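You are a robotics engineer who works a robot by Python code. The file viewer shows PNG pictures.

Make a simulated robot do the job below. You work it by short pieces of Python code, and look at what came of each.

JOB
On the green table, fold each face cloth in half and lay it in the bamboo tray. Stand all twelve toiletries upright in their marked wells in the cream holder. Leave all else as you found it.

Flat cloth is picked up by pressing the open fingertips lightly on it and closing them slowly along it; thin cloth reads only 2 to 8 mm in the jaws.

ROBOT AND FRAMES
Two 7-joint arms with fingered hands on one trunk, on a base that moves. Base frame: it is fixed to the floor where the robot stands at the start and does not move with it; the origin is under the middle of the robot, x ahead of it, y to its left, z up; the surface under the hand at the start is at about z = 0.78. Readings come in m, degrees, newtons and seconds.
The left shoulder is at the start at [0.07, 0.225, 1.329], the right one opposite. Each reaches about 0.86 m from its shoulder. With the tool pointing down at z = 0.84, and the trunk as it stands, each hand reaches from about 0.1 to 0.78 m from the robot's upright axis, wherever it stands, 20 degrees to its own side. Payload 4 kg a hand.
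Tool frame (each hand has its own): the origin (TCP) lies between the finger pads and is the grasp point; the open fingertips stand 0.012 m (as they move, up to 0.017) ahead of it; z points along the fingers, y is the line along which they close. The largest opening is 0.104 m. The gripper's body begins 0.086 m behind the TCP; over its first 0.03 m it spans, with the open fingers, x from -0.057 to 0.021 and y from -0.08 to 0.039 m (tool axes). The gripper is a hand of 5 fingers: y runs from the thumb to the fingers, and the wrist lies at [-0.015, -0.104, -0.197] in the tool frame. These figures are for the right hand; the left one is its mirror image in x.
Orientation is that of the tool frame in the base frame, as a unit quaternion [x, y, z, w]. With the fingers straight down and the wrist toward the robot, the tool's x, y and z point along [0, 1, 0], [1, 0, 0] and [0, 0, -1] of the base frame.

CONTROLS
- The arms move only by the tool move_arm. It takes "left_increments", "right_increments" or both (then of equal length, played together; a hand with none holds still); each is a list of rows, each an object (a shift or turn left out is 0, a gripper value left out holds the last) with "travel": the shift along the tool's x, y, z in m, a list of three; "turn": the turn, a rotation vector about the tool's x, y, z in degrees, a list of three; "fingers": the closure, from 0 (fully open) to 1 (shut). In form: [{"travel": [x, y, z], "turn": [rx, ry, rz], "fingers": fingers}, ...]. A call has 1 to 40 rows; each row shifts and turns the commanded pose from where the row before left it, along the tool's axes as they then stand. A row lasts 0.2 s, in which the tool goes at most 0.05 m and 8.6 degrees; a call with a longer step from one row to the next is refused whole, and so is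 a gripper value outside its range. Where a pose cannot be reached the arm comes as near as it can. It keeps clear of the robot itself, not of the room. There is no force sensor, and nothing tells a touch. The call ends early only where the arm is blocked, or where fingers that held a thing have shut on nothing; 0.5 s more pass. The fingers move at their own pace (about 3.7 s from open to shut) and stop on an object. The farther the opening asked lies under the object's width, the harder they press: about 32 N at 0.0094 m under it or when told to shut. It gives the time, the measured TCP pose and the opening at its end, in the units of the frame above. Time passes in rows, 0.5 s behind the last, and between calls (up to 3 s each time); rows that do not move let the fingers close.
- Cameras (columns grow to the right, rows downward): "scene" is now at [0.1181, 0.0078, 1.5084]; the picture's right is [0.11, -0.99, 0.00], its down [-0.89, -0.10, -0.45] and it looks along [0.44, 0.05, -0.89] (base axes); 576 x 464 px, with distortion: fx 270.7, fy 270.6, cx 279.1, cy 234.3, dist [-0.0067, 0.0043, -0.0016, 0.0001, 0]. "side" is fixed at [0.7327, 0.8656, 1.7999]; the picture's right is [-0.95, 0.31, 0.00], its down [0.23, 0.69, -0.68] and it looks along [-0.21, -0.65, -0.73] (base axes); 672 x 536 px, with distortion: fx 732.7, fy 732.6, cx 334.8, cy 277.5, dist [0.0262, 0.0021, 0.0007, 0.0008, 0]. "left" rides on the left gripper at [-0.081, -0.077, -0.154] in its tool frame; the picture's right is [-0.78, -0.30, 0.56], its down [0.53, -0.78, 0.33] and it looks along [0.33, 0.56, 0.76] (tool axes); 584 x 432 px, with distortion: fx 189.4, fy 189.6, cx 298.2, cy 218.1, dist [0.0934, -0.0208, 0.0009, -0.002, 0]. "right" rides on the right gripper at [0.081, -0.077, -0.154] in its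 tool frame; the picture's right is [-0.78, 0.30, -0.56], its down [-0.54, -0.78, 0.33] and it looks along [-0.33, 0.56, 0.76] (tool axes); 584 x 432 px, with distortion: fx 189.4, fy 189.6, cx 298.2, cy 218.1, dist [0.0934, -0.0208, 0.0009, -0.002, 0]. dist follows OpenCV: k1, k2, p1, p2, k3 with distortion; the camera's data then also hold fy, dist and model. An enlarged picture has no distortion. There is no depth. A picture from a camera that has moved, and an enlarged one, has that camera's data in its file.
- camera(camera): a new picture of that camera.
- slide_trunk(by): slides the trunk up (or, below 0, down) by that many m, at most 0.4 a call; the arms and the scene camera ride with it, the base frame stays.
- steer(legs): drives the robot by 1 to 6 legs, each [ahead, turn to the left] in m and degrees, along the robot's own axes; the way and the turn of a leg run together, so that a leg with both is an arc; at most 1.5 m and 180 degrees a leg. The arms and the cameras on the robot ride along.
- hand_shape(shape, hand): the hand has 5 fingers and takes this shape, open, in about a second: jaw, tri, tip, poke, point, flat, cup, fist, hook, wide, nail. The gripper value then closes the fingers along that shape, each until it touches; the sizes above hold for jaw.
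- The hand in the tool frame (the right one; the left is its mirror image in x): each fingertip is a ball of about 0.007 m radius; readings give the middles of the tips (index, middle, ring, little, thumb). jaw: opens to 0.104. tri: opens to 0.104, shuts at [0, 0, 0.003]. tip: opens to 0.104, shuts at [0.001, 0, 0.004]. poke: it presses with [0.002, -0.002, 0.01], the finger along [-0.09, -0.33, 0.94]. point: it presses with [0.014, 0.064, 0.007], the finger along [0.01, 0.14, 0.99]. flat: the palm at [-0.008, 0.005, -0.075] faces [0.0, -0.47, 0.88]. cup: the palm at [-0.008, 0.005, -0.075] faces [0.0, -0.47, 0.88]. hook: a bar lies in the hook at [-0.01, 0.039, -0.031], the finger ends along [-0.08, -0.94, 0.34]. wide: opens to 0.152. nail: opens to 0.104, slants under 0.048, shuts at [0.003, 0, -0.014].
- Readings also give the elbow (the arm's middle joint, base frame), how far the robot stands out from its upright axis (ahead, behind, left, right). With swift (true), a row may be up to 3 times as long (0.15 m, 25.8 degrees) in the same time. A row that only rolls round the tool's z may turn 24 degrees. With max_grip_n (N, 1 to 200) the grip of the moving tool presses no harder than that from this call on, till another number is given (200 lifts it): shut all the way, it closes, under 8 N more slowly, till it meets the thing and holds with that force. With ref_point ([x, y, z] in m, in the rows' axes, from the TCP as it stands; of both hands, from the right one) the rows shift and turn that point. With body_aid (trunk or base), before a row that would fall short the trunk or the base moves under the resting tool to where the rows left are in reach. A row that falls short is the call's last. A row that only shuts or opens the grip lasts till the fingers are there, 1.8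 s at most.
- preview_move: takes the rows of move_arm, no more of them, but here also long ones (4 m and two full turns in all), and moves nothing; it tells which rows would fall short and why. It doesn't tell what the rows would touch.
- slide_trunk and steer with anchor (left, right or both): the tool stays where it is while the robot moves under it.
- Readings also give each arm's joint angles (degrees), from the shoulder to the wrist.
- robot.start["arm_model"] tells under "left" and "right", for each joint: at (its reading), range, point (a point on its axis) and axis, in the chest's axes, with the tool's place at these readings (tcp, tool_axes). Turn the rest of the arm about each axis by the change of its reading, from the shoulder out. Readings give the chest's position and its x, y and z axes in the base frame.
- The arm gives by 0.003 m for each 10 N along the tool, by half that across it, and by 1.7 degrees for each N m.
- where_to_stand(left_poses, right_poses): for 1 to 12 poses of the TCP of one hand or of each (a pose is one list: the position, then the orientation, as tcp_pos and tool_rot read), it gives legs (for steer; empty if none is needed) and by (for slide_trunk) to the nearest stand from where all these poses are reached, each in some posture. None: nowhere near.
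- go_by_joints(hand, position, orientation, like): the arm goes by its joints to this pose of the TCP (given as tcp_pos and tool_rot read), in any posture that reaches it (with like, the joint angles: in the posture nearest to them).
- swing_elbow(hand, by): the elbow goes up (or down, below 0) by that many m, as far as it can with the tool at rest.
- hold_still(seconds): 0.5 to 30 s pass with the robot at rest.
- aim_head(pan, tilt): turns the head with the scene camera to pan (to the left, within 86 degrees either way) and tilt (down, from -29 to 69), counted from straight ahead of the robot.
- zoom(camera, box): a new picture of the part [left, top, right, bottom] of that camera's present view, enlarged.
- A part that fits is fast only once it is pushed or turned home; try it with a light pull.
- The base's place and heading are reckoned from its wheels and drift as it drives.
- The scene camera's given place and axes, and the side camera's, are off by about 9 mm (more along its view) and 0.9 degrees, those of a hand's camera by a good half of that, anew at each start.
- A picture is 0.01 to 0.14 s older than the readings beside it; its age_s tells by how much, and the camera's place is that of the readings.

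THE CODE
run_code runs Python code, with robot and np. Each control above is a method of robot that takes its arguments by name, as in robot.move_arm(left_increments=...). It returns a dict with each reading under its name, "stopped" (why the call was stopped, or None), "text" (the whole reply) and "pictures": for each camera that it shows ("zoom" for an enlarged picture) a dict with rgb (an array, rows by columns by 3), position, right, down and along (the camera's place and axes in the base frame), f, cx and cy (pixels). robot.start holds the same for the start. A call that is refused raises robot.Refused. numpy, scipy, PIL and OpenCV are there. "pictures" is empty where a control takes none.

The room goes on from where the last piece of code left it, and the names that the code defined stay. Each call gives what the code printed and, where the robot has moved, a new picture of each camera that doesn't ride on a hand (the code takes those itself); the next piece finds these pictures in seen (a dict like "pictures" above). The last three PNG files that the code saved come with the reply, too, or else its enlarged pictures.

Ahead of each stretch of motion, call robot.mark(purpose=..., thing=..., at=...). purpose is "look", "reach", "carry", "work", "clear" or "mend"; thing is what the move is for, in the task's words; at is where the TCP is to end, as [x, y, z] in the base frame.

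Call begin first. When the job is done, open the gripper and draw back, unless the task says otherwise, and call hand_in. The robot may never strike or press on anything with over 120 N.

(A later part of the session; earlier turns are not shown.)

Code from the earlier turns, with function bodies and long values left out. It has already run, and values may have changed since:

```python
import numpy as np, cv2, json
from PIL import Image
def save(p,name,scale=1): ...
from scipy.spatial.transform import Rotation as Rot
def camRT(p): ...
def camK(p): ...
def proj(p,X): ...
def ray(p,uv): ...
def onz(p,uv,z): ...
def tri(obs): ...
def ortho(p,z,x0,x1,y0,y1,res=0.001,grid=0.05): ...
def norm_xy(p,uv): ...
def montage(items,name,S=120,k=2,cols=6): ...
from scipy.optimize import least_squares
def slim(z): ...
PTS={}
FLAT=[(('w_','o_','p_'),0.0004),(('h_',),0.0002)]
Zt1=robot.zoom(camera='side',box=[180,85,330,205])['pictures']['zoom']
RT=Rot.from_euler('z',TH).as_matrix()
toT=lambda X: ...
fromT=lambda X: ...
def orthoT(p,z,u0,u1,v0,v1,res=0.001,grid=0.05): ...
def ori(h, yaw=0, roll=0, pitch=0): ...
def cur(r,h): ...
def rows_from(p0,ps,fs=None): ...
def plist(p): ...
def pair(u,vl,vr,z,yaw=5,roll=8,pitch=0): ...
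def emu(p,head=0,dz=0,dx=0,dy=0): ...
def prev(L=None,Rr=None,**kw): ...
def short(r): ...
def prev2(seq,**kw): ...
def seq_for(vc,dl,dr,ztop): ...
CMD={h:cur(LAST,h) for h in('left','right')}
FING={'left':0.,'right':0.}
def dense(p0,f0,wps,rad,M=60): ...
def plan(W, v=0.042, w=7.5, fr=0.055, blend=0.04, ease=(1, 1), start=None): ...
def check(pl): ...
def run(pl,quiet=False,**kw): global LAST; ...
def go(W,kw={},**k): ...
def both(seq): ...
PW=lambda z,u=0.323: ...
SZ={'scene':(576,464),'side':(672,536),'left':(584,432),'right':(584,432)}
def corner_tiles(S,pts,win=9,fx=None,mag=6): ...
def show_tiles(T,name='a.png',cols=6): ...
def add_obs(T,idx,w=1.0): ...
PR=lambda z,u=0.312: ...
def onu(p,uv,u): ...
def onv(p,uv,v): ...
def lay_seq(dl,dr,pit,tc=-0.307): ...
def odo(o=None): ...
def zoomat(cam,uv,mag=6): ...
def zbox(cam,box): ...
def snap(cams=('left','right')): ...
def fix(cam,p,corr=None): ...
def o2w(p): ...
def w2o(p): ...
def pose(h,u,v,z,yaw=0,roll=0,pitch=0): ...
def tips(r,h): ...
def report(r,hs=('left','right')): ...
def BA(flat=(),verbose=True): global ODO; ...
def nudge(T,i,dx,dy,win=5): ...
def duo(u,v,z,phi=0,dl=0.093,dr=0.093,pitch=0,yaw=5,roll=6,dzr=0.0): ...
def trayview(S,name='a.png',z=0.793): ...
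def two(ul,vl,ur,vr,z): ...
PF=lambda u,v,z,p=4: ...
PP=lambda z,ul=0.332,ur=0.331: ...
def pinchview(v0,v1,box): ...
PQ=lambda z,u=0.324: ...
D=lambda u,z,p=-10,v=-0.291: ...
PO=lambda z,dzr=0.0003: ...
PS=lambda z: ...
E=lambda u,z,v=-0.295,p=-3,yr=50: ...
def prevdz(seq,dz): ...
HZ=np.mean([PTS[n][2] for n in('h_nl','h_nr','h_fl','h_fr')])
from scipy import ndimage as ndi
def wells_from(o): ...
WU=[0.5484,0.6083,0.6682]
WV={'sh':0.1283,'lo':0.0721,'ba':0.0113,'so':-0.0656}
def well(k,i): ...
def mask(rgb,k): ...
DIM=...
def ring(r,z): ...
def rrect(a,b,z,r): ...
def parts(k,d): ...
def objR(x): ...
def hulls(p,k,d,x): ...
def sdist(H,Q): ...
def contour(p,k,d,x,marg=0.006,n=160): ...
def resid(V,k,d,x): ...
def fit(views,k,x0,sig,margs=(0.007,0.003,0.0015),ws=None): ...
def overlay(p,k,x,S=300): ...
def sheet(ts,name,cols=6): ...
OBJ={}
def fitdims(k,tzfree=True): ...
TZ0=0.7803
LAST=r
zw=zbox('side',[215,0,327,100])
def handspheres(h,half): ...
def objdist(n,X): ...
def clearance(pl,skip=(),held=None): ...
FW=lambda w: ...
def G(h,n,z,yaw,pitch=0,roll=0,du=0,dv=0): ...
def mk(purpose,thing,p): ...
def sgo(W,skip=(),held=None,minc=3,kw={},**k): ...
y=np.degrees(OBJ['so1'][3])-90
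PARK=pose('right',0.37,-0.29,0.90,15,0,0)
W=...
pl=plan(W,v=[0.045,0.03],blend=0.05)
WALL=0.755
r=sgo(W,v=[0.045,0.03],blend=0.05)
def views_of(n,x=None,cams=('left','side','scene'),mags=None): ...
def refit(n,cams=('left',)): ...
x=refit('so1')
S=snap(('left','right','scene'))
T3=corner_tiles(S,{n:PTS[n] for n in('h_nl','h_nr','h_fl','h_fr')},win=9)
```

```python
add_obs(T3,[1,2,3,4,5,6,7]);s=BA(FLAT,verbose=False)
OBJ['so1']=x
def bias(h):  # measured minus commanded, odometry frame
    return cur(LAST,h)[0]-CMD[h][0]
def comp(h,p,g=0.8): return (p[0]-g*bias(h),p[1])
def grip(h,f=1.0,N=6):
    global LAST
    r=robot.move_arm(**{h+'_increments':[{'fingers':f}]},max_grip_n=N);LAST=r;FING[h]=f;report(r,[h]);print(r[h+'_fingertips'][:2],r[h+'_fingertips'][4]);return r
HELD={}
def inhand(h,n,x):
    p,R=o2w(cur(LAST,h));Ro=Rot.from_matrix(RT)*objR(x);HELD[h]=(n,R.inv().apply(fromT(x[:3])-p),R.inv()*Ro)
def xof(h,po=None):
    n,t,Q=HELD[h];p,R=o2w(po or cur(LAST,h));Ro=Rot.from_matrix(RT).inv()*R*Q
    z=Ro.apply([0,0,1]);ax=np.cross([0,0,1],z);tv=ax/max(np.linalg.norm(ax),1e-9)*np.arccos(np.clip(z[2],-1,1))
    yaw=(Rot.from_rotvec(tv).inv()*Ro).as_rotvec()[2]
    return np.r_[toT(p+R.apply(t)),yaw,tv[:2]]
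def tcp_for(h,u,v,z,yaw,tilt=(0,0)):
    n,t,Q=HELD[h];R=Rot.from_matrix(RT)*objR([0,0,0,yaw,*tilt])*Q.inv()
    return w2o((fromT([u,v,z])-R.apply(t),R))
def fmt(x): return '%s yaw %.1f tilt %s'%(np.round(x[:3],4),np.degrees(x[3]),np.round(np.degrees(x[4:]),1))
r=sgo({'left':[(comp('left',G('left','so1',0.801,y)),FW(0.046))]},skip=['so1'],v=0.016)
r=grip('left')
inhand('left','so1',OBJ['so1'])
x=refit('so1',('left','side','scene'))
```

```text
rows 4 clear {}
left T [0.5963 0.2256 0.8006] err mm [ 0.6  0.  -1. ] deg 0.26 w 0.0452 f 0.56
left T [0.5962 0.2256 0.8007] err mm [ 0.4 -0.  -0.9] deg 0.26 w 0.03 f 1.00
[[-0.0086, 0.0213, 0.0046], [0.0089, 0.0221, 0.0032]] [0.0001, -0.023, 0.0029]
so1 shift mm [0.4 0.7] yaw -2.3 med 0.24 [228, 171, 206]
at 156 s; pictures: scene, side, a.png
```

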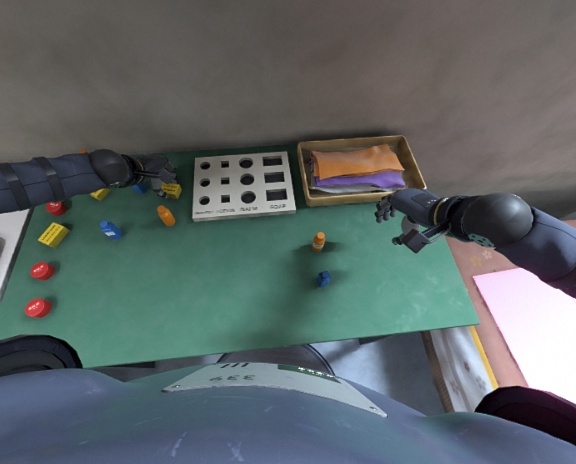

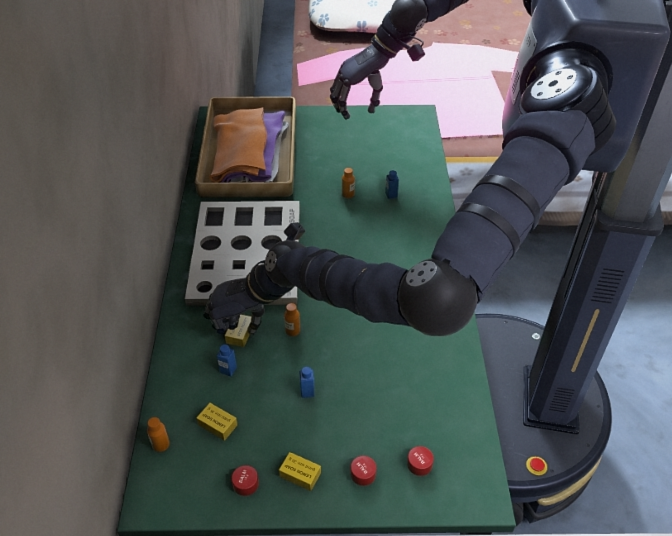

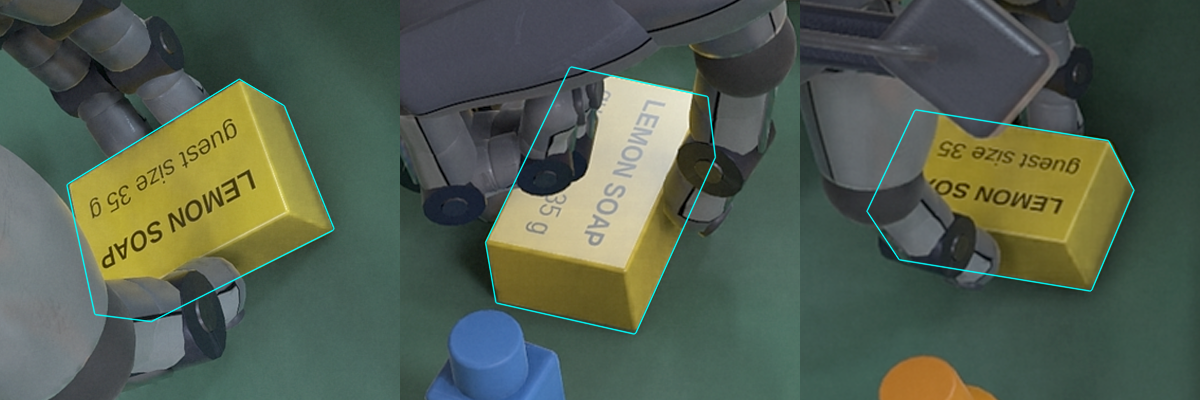

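```python
inhand('left','so1',x)
HY=np.radians(0.2)
def rim(k,i):
    c=well(k,i);P=[];N=[]
    if k in('sh','ba'):
        r={'sh':0.0146,'ba':0.0206}[k];a=np.linspace(0,2*np.pi,64,endpoint=False);N=np.c_[np.cos(a),np.sin(a)];P=r*N
    else:
        a,b={'lo':(0.0121,0.0121),'so':(0.0181,0.0281)}[k]
        for t in np.linspace(-0.9,0.9,16):
            P+=[(a,t*b),(-a,t*b),(t*a,b),(t*a,-b)];N+=[(1,0),(-1,0),(0,1),(0,-1)]
    return c+np.array(P),np.array(N,float)
def align(p,k,i,rng=0.002):
    # shift of the holder as seen in picture p (table u,v), from well rims near well (k,i)
    g=cv2.GaussianBlur(np.log(p['rgb'].astype(np.float32).mean(2)+12),(0,0),0.7)
    hsv=cv2.cvtColor(p['rgb'].astype(np.float32)/255,cv2.COLOR_RGB2HSV)
    P=[];N=[]
    for kk in WV:
        for ii in range(3):
            if np.linalg.norm(well(kk,ii)-well(k,i))<0.1: a,b=rim(kk,ii);P.append(a);N.append(b)
    P=np.vstack(P);N=np.vstack(N);ds=np.arange(-rng-0.001,rng+0.00101,0.0001)
    X=P[:,None]+N[:,None]*ds[None,:,None];uv=proj(p,fromT(np.c_[X.reshape(-1,2),np.full(X.size//2,HZ)])).reshape(len(P),-1,2).astype(np.float32)
    ok=((uv>2)&(uv<np.array(g.shape[::-1])-3)).all((1,2))
    prof=cv2.remap(g,uv[...,0],uv[...,1],cv2.INTER_LINEAR);sat=cv2.remap(hsv[...,1],uv[...,0],uv[...,1],cv2.INTER_LINEAR)
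    if ok.sum()<8: return np.zeros(2),0,9
    top=np.percentile(prof[ok,-3:].mean(1),80)
    ok&=(prof[:,-3:].mean(1)>top-0.45)&(np.median(sat[:,-5:],1)<0.22)&(np.median(sat[:,:8],1)<0.33)
    e=np.exp(prof);gr=ndi.gaussian_filter1d(e,1.5,axis=1,order=1);j=np.argmax(gr[:,8:-8],1)+8;ok&=(e[:,-3:].mean(1)>1.25*e[:,:3].mean(1))
    if ok.sum()<12: return np.zeros(2),int(ok.sum()),9
    d=ds[j][ok];Nn=N[ok]
    s=least_squares(lambda y:np.r_[(Nn@y[:2]+y[2]-d)/0.0002,y[:2]/0.001,y[2]/0.0001],np.zeros(3),loss='cauchy',x_scale=1e-3)
    return s.x[:2],int(ok.sum()),float(np.median(np.abs(Nn@s.x[:2]+s.x[2]-d))*1000)
def measure(h,i,cams=None,show=True):
    n=HELD[h][0];k=n[:2];x0=xof(h);cams=cams or (h,'side','scene')
    Z=views_of(n,x0,cams,mags=2.3);vs=[];ws=[]
    for c,z in Z.items():
        p=fix(c,z);sh,cnt,md=align(p,k,i);print('  ',c,'holder shift',np.round(sh*1000,1),cnt,round(md,2))
        if cnt>=20: p['position']=p['position']-fromT([*sh,0])
        vs.append(p);ws.append(1.0 if c==h else 0.7)
    x,inf=fit(vs,k,x0,[.003,.003,.001,0.08 if k in('lo','so') else 0,0.04,0.04],margs=(0.004,0.0025,0.0012),ws=ws)
    print(n,fmt(x),'vs expected',np.round((x-x0)[:3]*1000,1),'off well',np.round((x[:2]-well(k,i))*1000,1),'med %.2f'%inf['med'],inf['n'])
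    if show:
        ts=[]
        for p in vs:
            q=dict(p);im=p['rgb'].astype(np.uint8).copy()
            for uv in proj(p,fromT(np.c_[rim(k,i)[0],np.full(64,HZ)])): cv2.circle(im,(int(uv[0]*16),int(uv[1]*16)),12,(255,0,255),-1,cv2.LINE_AA,4)
            q['rgb']=im;ts.append(overlay(q,k,x,480))
        sheet(ts,'a.png',len(ts))
    inhand(h,n,x);return x
def heldspheres(h):
    n,t,Q=HELD[h];k=n[:2]
    if k=='so': L=[(a,b,0.01,0.0105) for a in(-0.019,0,0.019) for b in(-0.008,0.008)]
    elif k=='ba': L=[(0.01*np.cos(a),0.01*np.sin(a),0.01,0.0105) for a in np.arange(6)]
    else: L=[(0,0,0.011,0.0145),(0,0,0.035,0.0145)]
    L=np.array(L);return (h,np.c_[Q.apply(L[:,:3])+t,L[:,3]],{'so':0.033,'ba':0.037,'sh':0.025,'lo':0.021}[k])
NAME={'so':'soap','ba':'balm','sh':'shampoo','lo':'lotion'}
YW=np.pi/2+HY
w=well('so',2);x=xof('left')
mk('carry','soap',tcp_for('left',*w,0.791,YW))
W={'left':[(tcp_for('left',x[0],x[1],0.825,x[3]),None),(tcp_for('left',w[0],w[1]+0.01,0.827,YW),None),(tcp_for('left',*w,0.805,YW),None)]}
r=sgo(W,skip=['so1'],held=heldspheres('left'),v=[0.022,0.04,0.014],blend=[0.02,0.015])
x=measure('left',2)
```

```text
rows 12 clear {}
left T [ 0.6692 -0.0671  0.8242] err mm [ 0.5 -0.1 -1.2] deg 0.32 w 0.0296 f 1.00
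   left holder shift [ 1.3 -0.1] 54 0.08
   side holder shift [1.  0.3] 186 0.11
   scene holder shift [0.9 0. ] 199 0.09
so1 [ 0.6675 -0.0659  0.8035] yaw 91.5 tilt [0.7 1.3] vs expected [-1.4 -0.5 -0.3] off well [-1.  -0.5] med 0.15 [168, 165, 318]
at 158 s; pictures: scene, side, a.png
```

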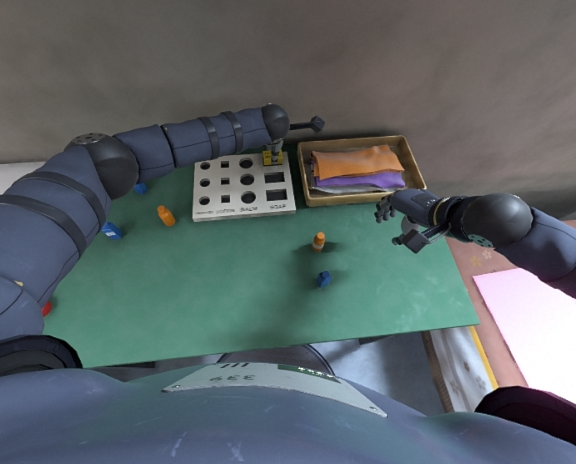

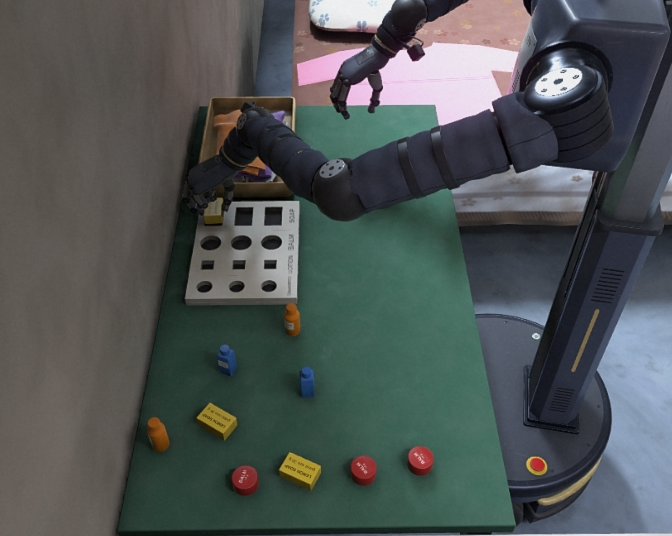

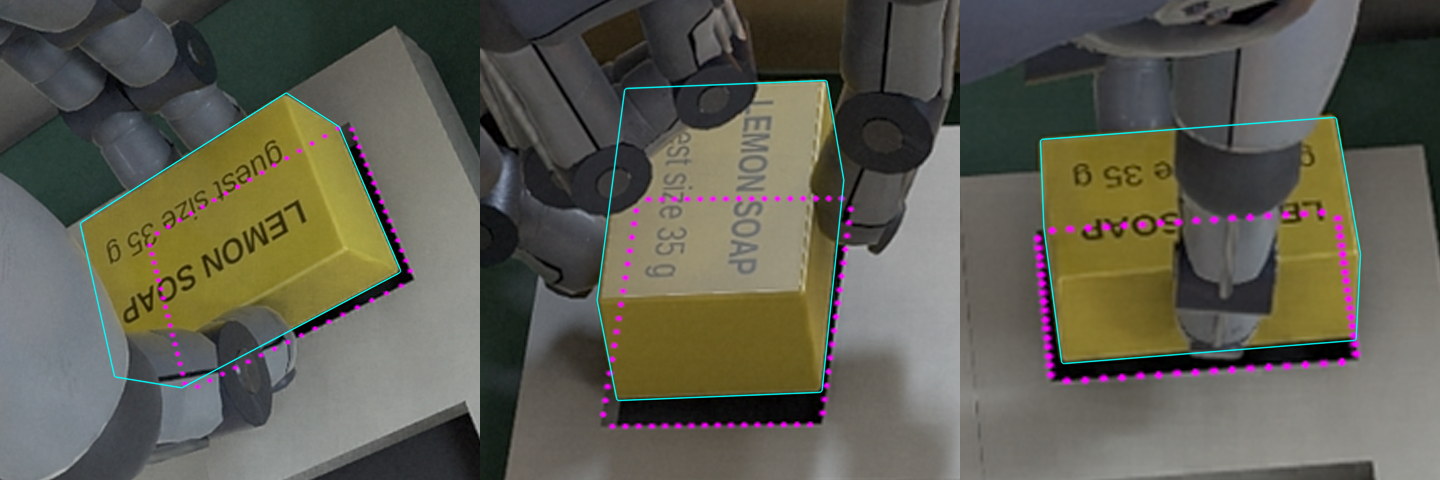

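```python
def rel(h,p):
    m=cur(LAST,h);return (p[0]-m[0]+CMD[h][0],p[1]*m[1].inv()*CMD[h][1])
def insert(h,i,zb,yaw=None,v=0.005):
    n=HELD[h][0];k=n[:2];w=well(k,i);x=xof(h);yaw=x[3] if yaw is None else yaw
    W={h:[(rel(h,tcp_for(h,*w,max(x[2]-0.0012,HZ+0.002),yaw)),None),(rel(h,tcp_for(h,*w,HZ+0.0012,yaw)),None),(rel(h,tcp_for(h,*w,zb,yaw)),None)]}
    a=plan({h:W[h][:1]},v=0.004,w=3,ease=(0,0));b=plan({h:W[h][1:]},v=[0.002,v],blend=0,ease=(0,0),start={h:(W[h][0][0],FING[h])})
    pl={h:(a[h][0]+b[h][0],a[h][1]+b[h][1])}
    return run(pl)
r=insert('left',2,0.7912,YW)
x=measure('left',2)
```

```text
left T [ 0.67   -0.0666  0.8118] err mm [ 0.8 -0.3 -1.3] deg 0.19 w 0.0296 f 1.00
   left holder shift [1.3 0.1] 56 0.08
   side holder shift [1.  0.4] 174 0.12
   scene holder shift [0.9 0.1] 190 0.11
so1 [ 0.6696 -0.066   0.7904] yaw 90.9 tilt [ 0.4 -1.8] vs expected [ 0.7 -0.2 -0.7] off well [ 1.1 -0.6] med 0.25 [233, 199, 204]
at 160 s; pictures: scene, side, a.png
```

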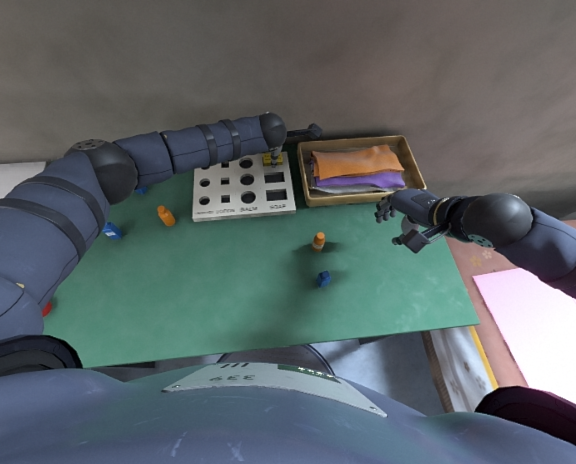

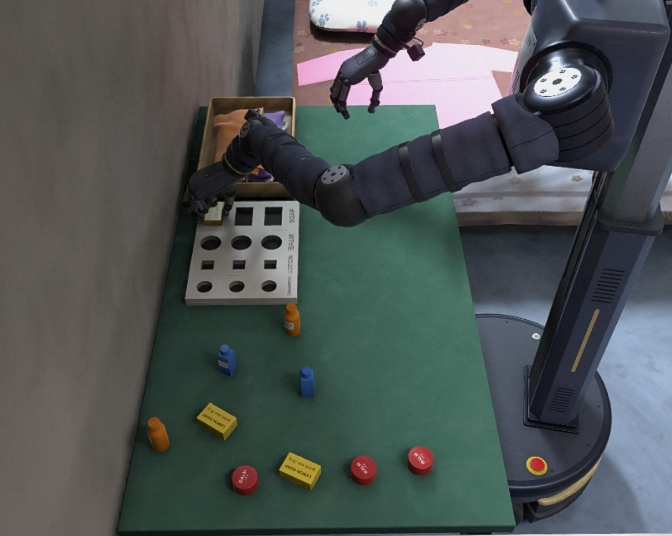

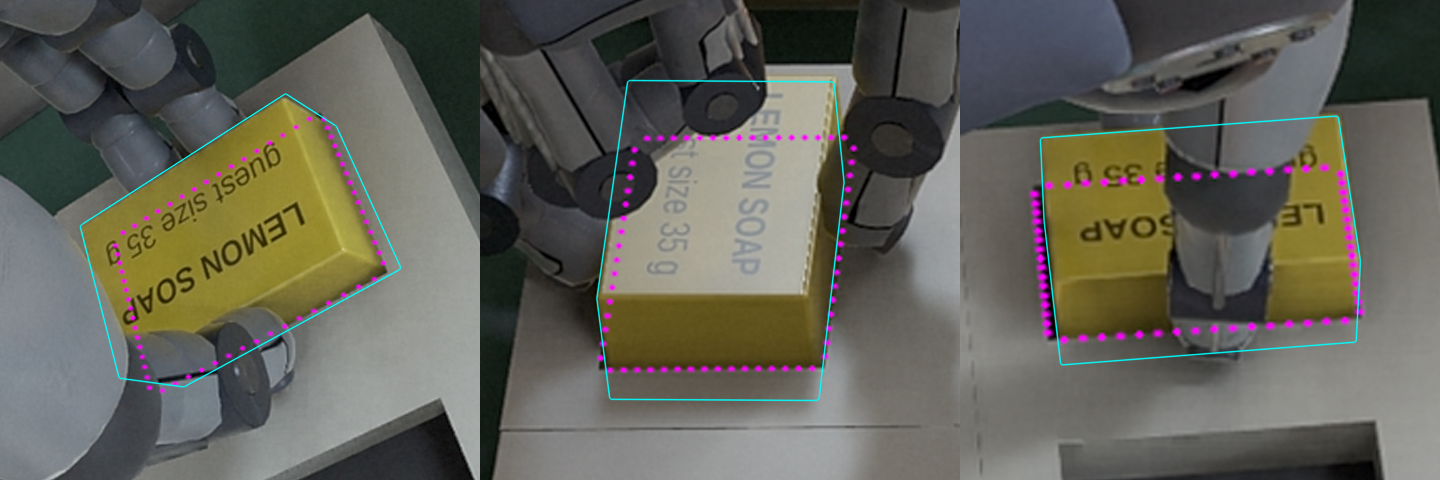

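```python
WU=[u+0.001 for u in WU]
WF=0.7865
def release(h,i,wopen):
    n=HELD[h][0];k=n[:2];x=xof(h);OBJ[n]=np.r_[well(k,i),WF,x[3],0,0]
    mk('clear',NAME[k],CMD[h]);r=grip(h,FW(wopen));del HELD[h];return n
def up(h,dz): return (CMD[h][0]+[0,0,dz],CMD[h][1])
n=release('left',2,0.043)
y=np.degrees(OBJ['so2'][3])+90
mk('reach','soap',G('left','so2',0.801,y))
W={'left':[(up('left',0.04),FW(0.045)),(pose('left',0.63,0.22,0.885,30),FW(0.052)),(pose('left',0.617,0.40,0.885,y),FW(0.052)),(G('left','so2',0.835,y),FW(0.052))]}
r=sgo(W,skip=[n],v=[0.02,0.045,0.045,0.028],blend=[0.02,0.06,0.03])
x=refit('so2')
zc=zbox('side',[175,180,315,310]);save(zc,'c.png',1.2)
```

```text
left T [ 0.6699 -0.0666  0.8121] err mm [ 0.7 -0.4 -1. ] deg 0.19 w 0.0416 f 0.59
[[-0.0092, 0.0297, 0.0042], [0.0077, 0.0279, 0.0042]] [0.0011, -0.0292, 0.0029]
rows 15 clear {}
left T [0.6176 0.4137 0.8341] err mm [ 0.3 -0.2 -0.9] deg 0.22 w 0.0512 f 0.50
so2 shift mm [-0.5  0.4] yaw 0.1 med 0.19 [198]
at 165 s; pictures: scene, side, a.png, c.png
```

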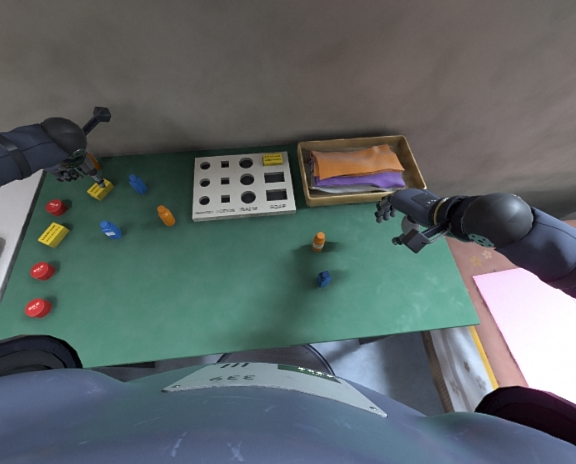

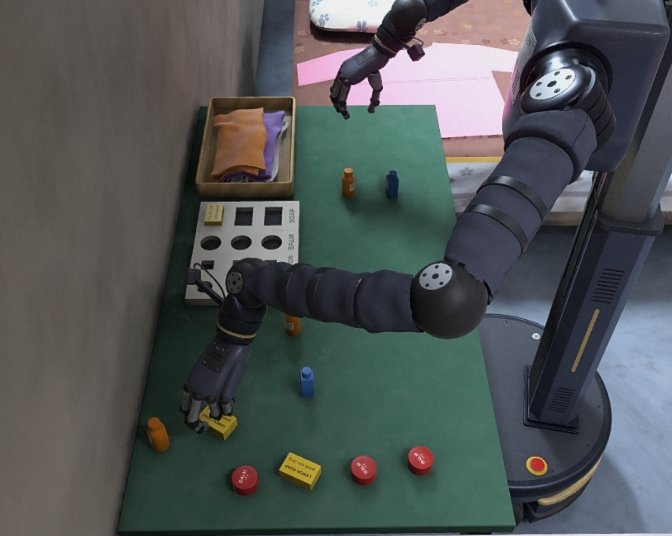

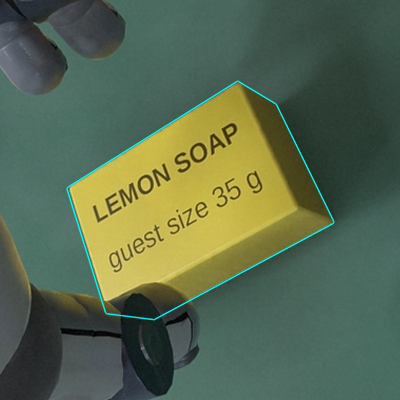

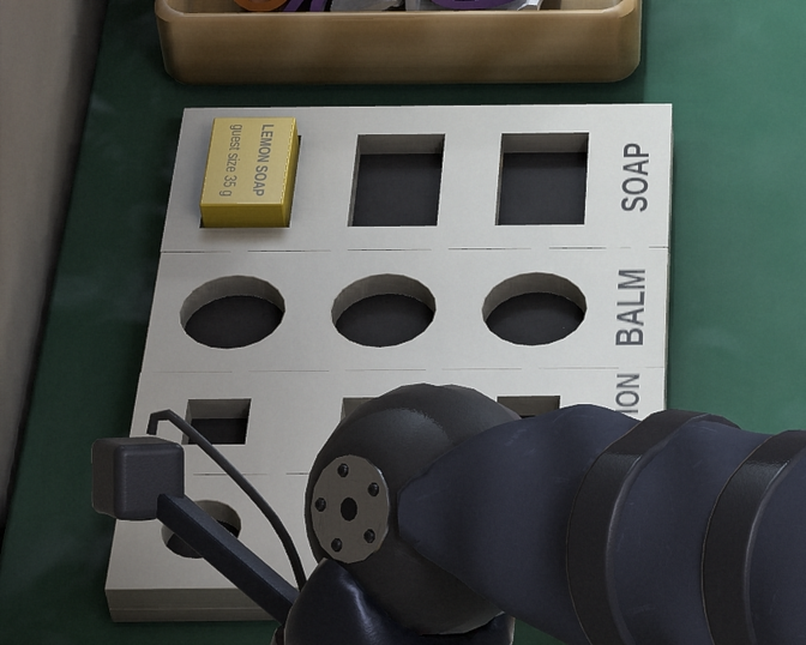

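```python
def take(h,n,x,z,yaw,wpre,pitch=0,roll=0,N=6):
    OBJ[n]=x
    r=sgo({h:[(comp(h,G(h,n,z,yaw,pitch,roll)),FW(wpre))]},skip=[n],v=0.016)
    r=grip(h,N=N);x=refit(n,(h,'side','scene'));inhand(h,n,x);return x
x=take('left','so2',x,0.801,y,0.046)
w=well('so',1);YW2=-np.pi/2+HY
mk('carry','soap',tcp_for('left',*w,0.791,YW2))
W={'left':[(tcp_for('left',x[0],x[1],0.868,x[3]-0.1),None),(tcp_for('left',w[0],0.22,0.868,(x[3]+YW2)/2),None),(tcp_for('left',w[0],w[1]+0.008,0.83,YW2),None),(tcp_for('left',*w,0.805,YW2),None)]}
r=sgo(W,skip=['so2'],held=heldspheres('left'),v=[0.026,0.042,0.04,0.014],blend=[0.03,0.06,0.015])
x=measure('left',1)
```

```text
rows 4 clear {}
left T [0.6169 0.4141 0.8009] err mm [ 0.4 -0.3 -0.8] deg 0.22 w 0.0448 f 0.56
left T [0.617  0.414  0.8012] err mm [ 0.5 -0.4 -0.5] deg 0.22 w 0.0296 f 1.00
[[-0.0093, 0.0217, 0.0043], [0.0085, 0.0225, 0.0042]] [-0.0004, -0.0234, 0.0028]
so2 shift mm [ 1.8 -0. ] yaw 0.0 med 0.17 [184, 199, 277]
rows 18 clear {}
left T [ 0.6081 -0.065   0.8241] err mm [-0.4 -0.6 -1.8] deg 0.22 w 0.0292 f 1.00
   left holder shift [0.3 0.2] 73 0.03
   side holder shift [0.  0.2] 199 0.11
   scene holder shift [-0.2  0.2] 185 0.09
so2 [ 0.6077 -0.0644  0.8032] yaw -89.0 tilt [1.6 0.8] vs expected [-1.4  1.8 -0. ] off well [-1.9  1.2] med 0.17 [164, 175, 289]
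at 171 s; pictures: scene, side, a.png
```

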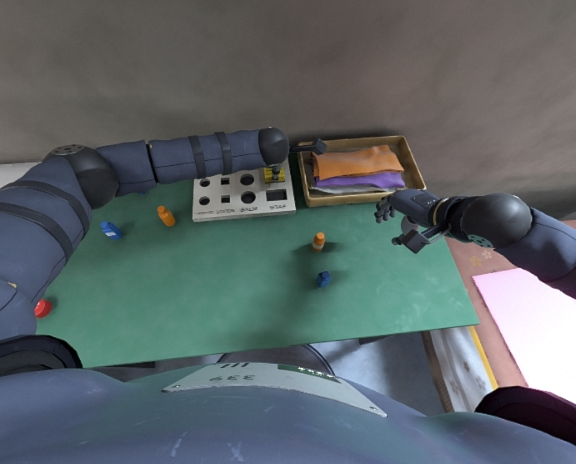

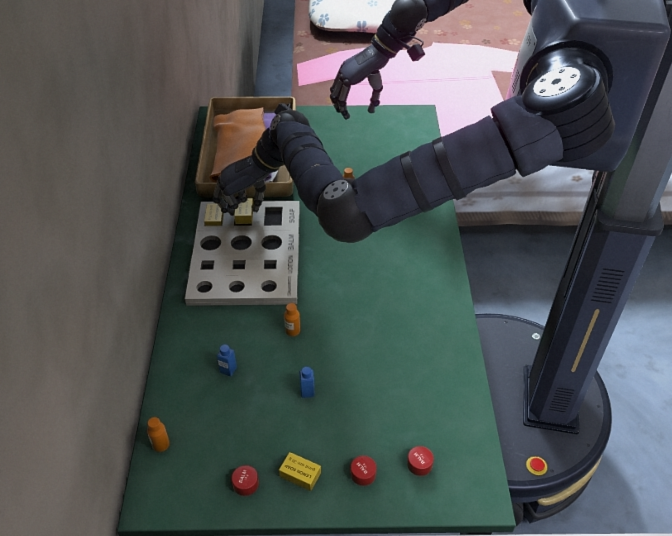

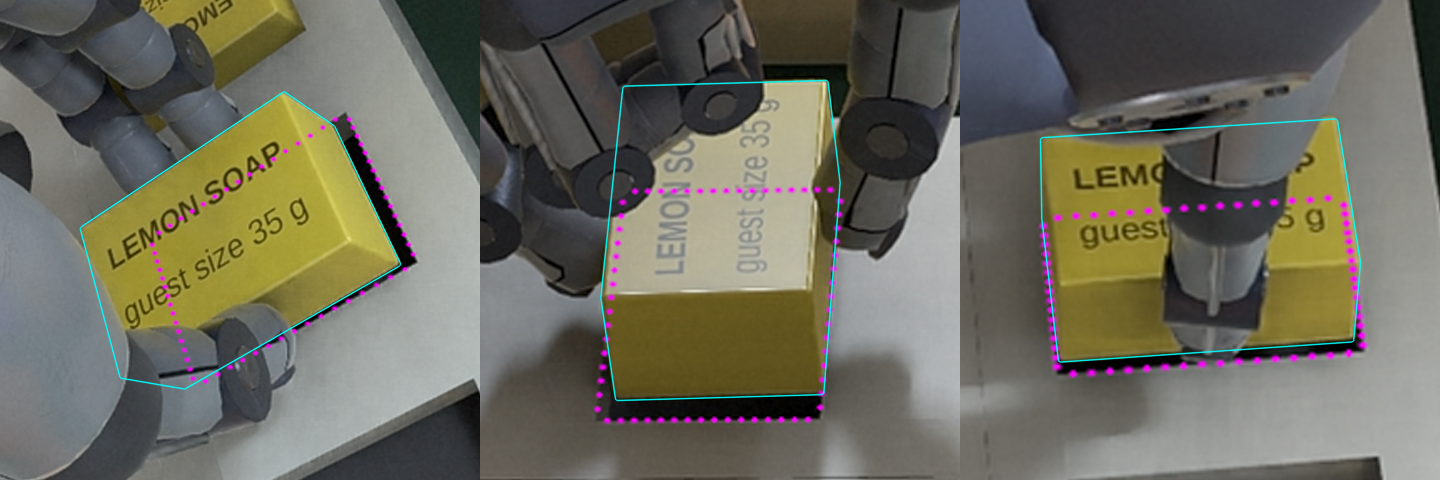

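```python
def seat(h,i,zb,yaw=None,v=0.005):
    b0=bias(h)[2];r=insert(h,i,zb,yaw,v);dz=bias(h)[2]-b0
    x=measure(h,i);im=Image.open('a.png');im.save('b.png')
    ok=dz<0.0016 and x[2]<zb+0.002 and np.hypot(x[4],x[5])<np.radians(5)
    print('give %.1f mm'%(dz*1000),'in' if ok else 'NOT IN')
    if not ok: raise RuntimeError('not seated')
seat('left',1,0.7912,YW2)
n=release('left',1,0.042)
y=np.degrees(OBJ['so3'][3])+90
mk('reach','soap',G('left','so3',0.801,y))
W={'left':[(up('left',0.04),FW(0.045)),(pose('left',0.56,0.20,0.888,28),FW(0.052)),(pose('left',0.49,0.48,0.885,y),FW(0.052)),(G('left','so3',0.835,y),FW(0.052))]}
r=sgo(W,skip=[n],v=[0.02,0.045,0.045,0.028],blend=[0.02,0.06,0.035])
x=refit('so3')
```

```text
left T [ 0.6107 -0.0657  0.8133] err mm [ 0.6 -0.7 -0.6] deg 0.18 w 0.0292 f 1.00
   left holder shift [ 0.3 -0.1] 79 0.08
   side holder shift [0.1 0.1] 177 0.11
   scene holder shift [-0.3  0. ] 160 0.08
so2 [ 0.6104 -0.0646  0.7923] yaw -89.6 tilt [1.  1.8] vs expected [-0.3  1.1 -0.1] off well [0.8 1. ] med 0.17 [160, 204, 156]
give 1.2 mm in
left T [ 0.6105 -0.0653  0.8133] err mm [ 0.4 -0.3 -0.6] deg 0.20 w 0.0412 f 0.60
[[-0.0092, 0.028, 0.0046], [0.0089, 0.0277, 0.0044]] [-0.0003, -0.0285, 0.0032]
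rows 17 clear {'so1': 7.5}
left T [0.4829 0.5029 0.8337] err mm [ 0.3 -0.2 -1.3] deg 0.26 w 0.0512 f 0.50
so3 shift mm [-0.8 -0. ] yaw 0.1 med 0.20 [192]
at 178 s; pictures: scene, side, b.png, a.png
```

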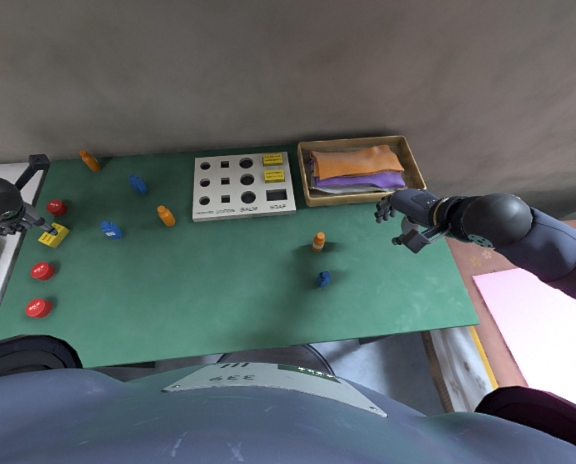

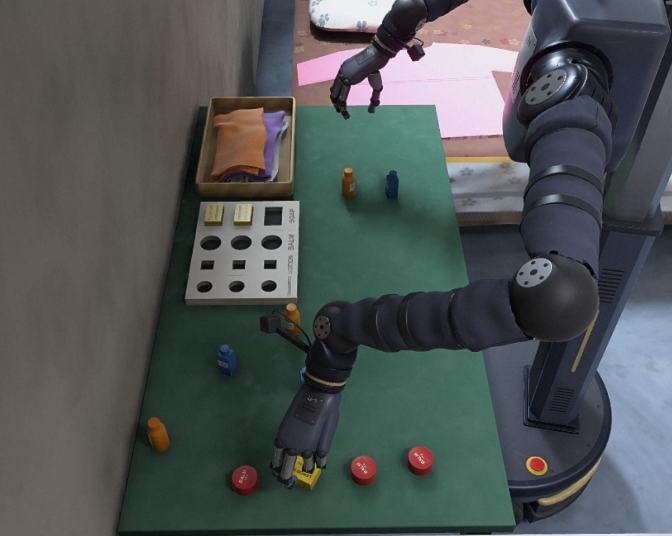

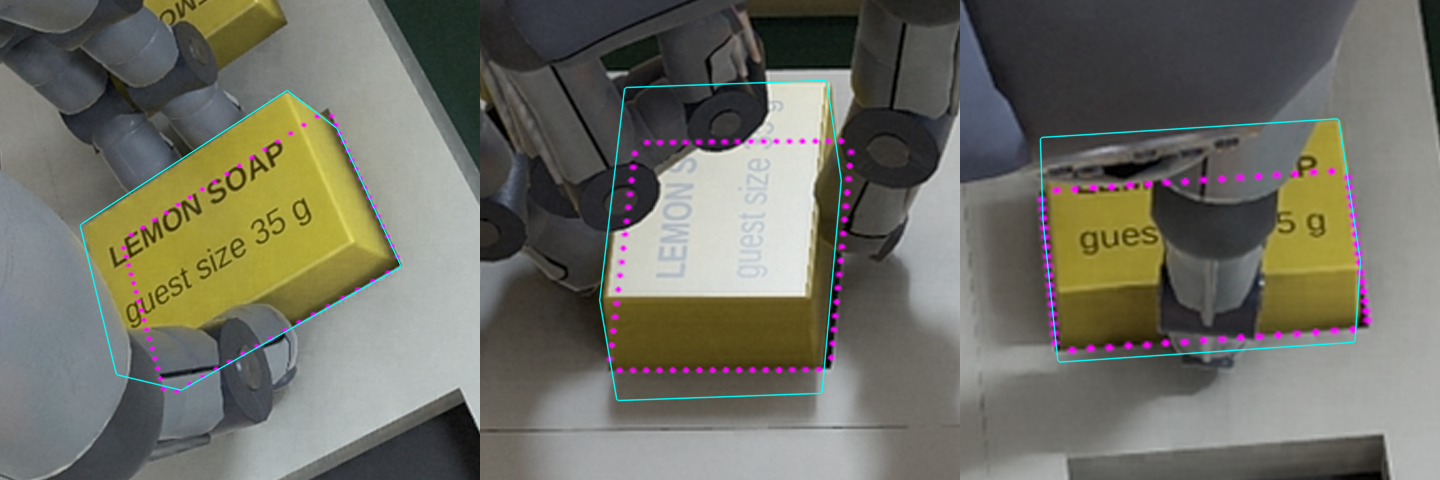

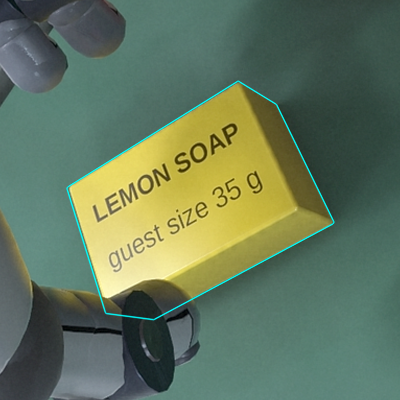

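```python
x=take('left','so3',x,0.801,y,0.046)
w=well('so',0)
mk('carry','soap',tcp_for('left',*w,0.791,YW2))
W={'left':[(tcp_for('left',x[0],x[1]-0.005,0.868,x[3]-0.1),None),(tcp_for('left',0.53,0.17,0.872,-np.radians(70)),None),(tcp_for('left',w[0],w[1]+0.008,0.83,YW2),None),(tcp_for('left',*w,0.8055,YW2),None)]}
r=sgo(W,skip=['so3'],held=heldspheres('left'),v=[0.026,0.044,0.04,0.014],blend=[0.035,0.05,0.015])
x=measure('left',0)
```

```text
rows 4 clear {}
left T [0.4824 0.5028 0.8005] err mm [ 0.8 -0.5 -1.5] deg 0.17 w 0.0452 f 0.56
left T [0.4825 0.5029 0.8006] err mm [ 0.9 -0.4 -1.4] deg 0.17 w 0.0288 f 1.00
[[-0.0086, 0.0211, 0.0043], [0.0095, 0.0213, 0.0047]] [0.0003, -0.0244, 0.0039]
so3 shift mm [ 1.  -0.8] yaw -1.5 med 0.22 [183, 139, 174]
rows 19 clear {}
left T [ 0.5498 -0.0658  0.824 ] err mm [-0.2 -0.6 -1.8] deg 0.22 w 0.0284 f 1.00
   left holder shift [-0.1 -0.4] 50 0.14
   side holder shift [-0.1  0.3] 109 0.09
   scene holder shift [-0.1 -0.1] 54 0.12
so3 [ 0.5485 -0.0645  0.804 ] yaw -91.0 tilt [-1.1  1.5] vs expected [-0.9  1.8  0.3] off well [-1.2  1.3] med 0.16 [168, 315, 201]
at 185 s; pictures: scene, side, a.png
```

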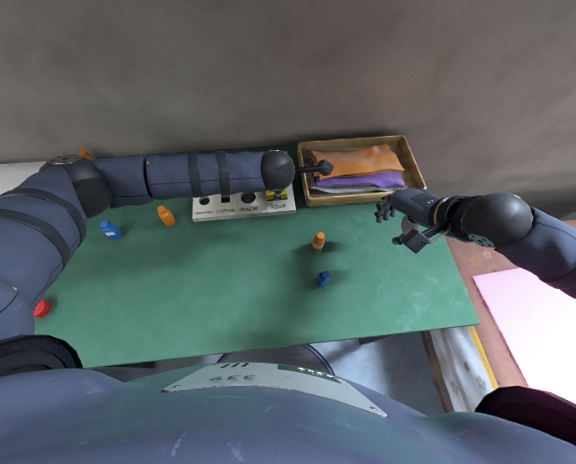

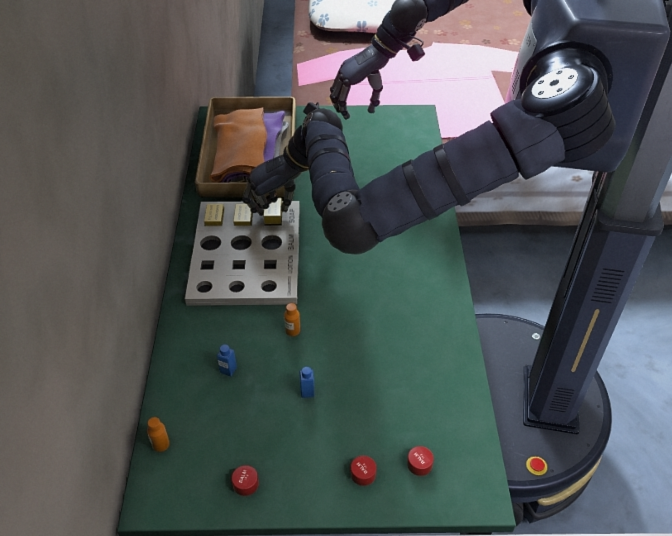

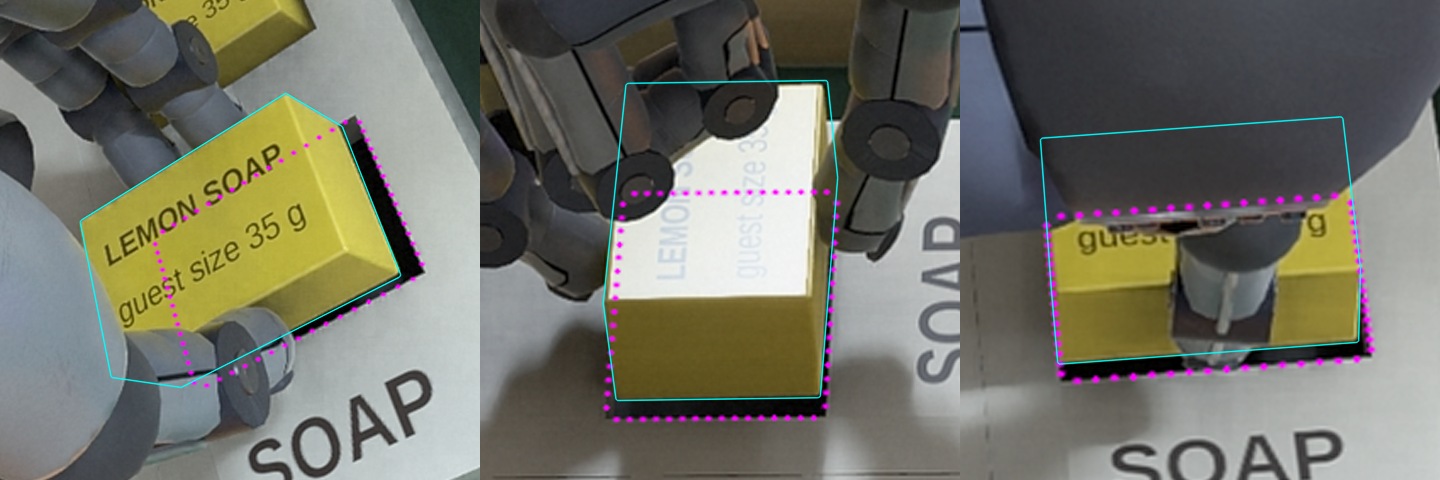

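```python
seat('left',0,0.7912,YW2)
n=release('left',0,0.042)
y=5
mk('reach','balm',G('left','ba1',0.801,y))
W={'left':[(up('left',0.04),FW(0.046)),(pose('left',0.555,0.17,0.888,2),FW(0.058)),(pose('left',0.565,0.49,0.885,y),FW(0.058)),(G('left','ba1',0.835,y),FW(0.058))]}
r=sgo(W,skip=[n],v=[0.02,0.046,0.046,0.028],blend=[0.02,0.05,0.035])
x=refit('ba1')
```

```text
left T [ 0.5508 -0.0677  0.8116] err mm [ 0.1 -0.7 -1.4] deg 0.41 w 0.0284 f 1.00
   left holder shift [-0.3 -0.8] 45 0.13
   side holder shift [0.  0.2] 102 0.09
   scene holder shift [-0.5  0.2] 29 0.07
so3 [ 0.5501 -0.0651  0.7935] yaw -87.9 tilt [-4.4  2.3] vs expected [0.1 1.  1.9] off well [0.4 0.7] med 0.31 [239, 237, 65]
give 0.4 mm NOT IN
Traceback (most recent call last):
  File "code85", line 2, in <module>
    seat('left',0,0.7912,YW2)
    ~~~~^^^^^^^^^^^^^^^^^^^^^
  File "code83", line 7, in seat
    if not ok: raise RuntimeError('not seated')
               ^^^^^^^^^^^^^^^^^^^^^^^^^^^^^^^^
RuntimeError: not seated
at 186 s; pictures: scene, side, a.png, b.png
```

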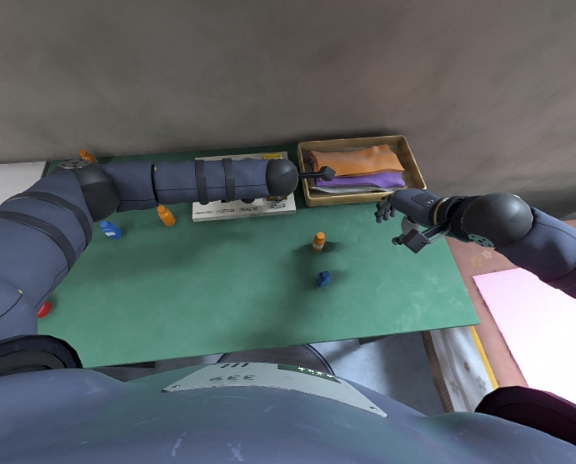

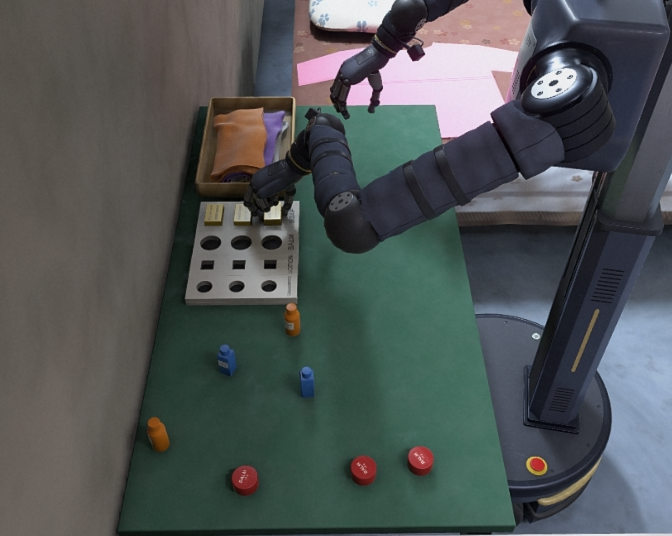

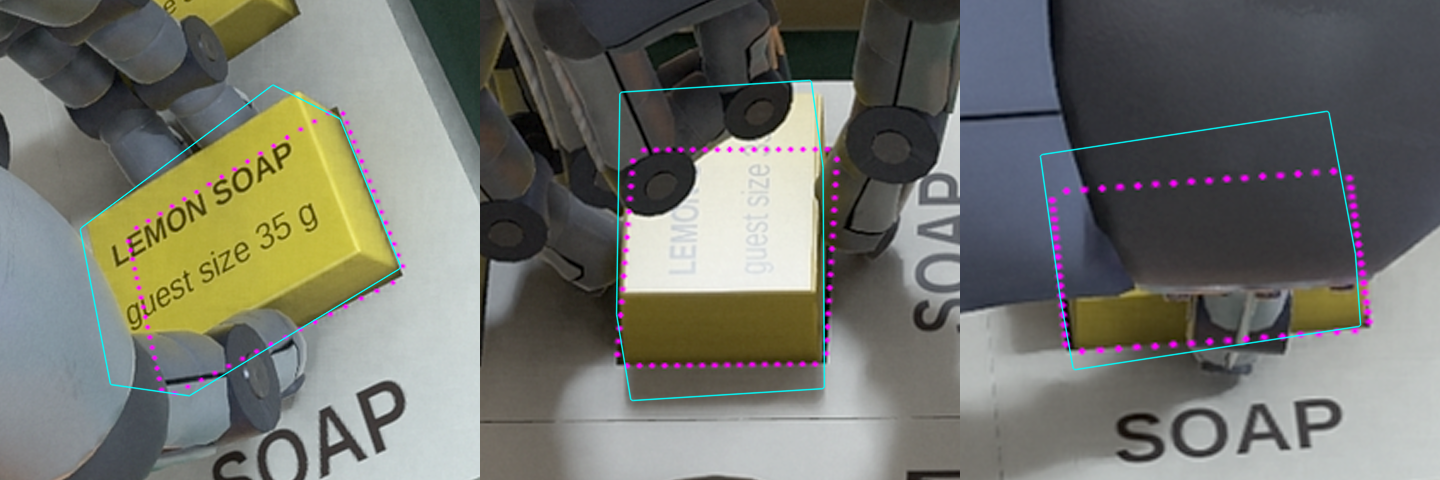

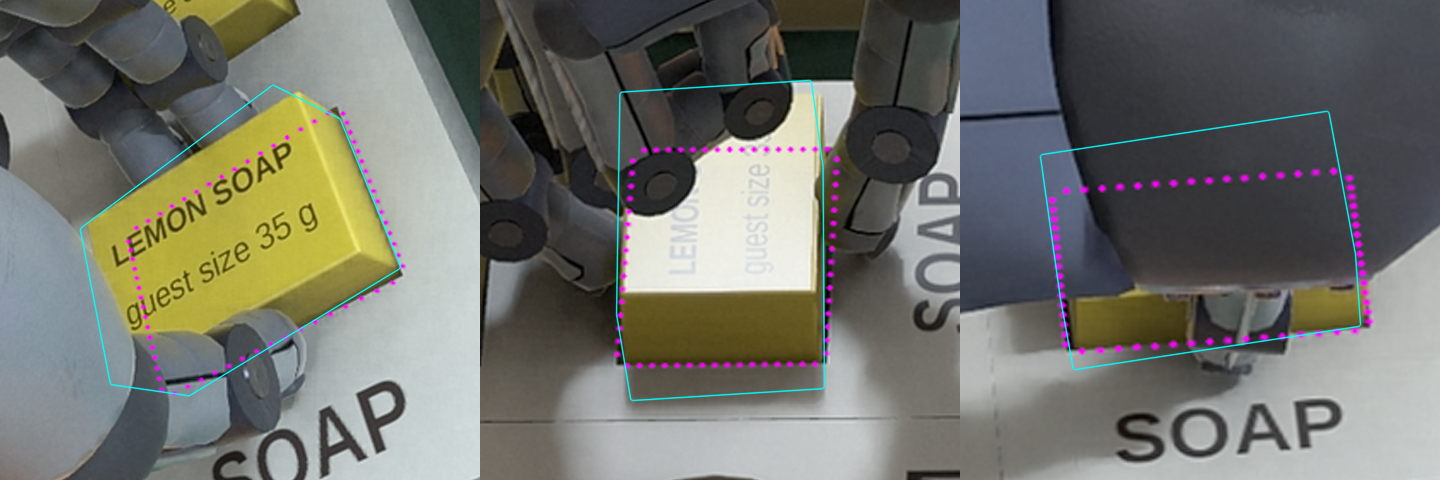

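```python
def hulls(p,k,d,x):
    out=[];R=objR(x);inwell=0.495<x[0]<0.70 and -0.11<x[1]<0.157 and x[2]<HZ
    for P in parts(k,d):
        if inwell: P=P.copy();P[:,2]=np.maximum(P[:,2],HZ-x[2]-0.0008)
        uv=proj(p,fromT(R.apply(P)+x[:3]));idx=cv2.convexHull(uv.astype(np.float32),returnPoints=False)[:,0];out.append(uv[idx])
    return out
inhand('left','so3',np.r_[well('so',0),0.7915,YW2,0,0]);x=measure('left',0)
n=release('left',0,0.042)
y=5
mk('reach','balm',G('left','ba1',0.801,y))
W={'left':[(up('left',0.04),FW(0.046)),(pose('left',0.555,0.17,0.888,2),FW(0.058)),(pose('left',0.565,0.49,0.885,y),FW(0.058)),(G('left','ba1',0.835,y),FW(0.058))]}
r=sgo(W,skip=[n],v=[0.02,0.046,0.046,0.028],blend=[0.02,0.05,0.035])
x=refit('ba1')
zc=zbox('side',[175,180,315,310]);save(zc,'c.png',1.2)
```

```text
left holder shift [-0.2 -0.8] 44 0.13
   side holder shift [-0.1  0.3] 102 0.09
   scene holder shift [-0.5  0.2] 29 0.07
so3 [ 0.5493 -0.066   0.7925] yaw -90.4 tilt [-0.8  1. ] vs expected [-0.4 -0.2  1. ] off well [-0.4 -0.2] med 0.12 [174, 270, 120]
left T [ 0.5509 -0.0675  0.8116] err mm [ 0.2 -0.5 -1.4] deg 0.34 w 0.0432 f 0.60
[[-0.0088, 0.0278, 0.0038], [0.0091, 0.0281, 0.0039]] [0.0, -0.0312, 0.0031]
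rows 17 clear {'so2': 6.7}
left T [0.565  0.5178 0.8339] err mm [ 0.5  0.2 -1.1] deg 0.30 w 0.0572 f 0.44
ba1 shift mm [-0.   0.4] yaw 0.0 med 0.09 [165]
at 191 s; pictures: scene, side, a.png, c.png
```

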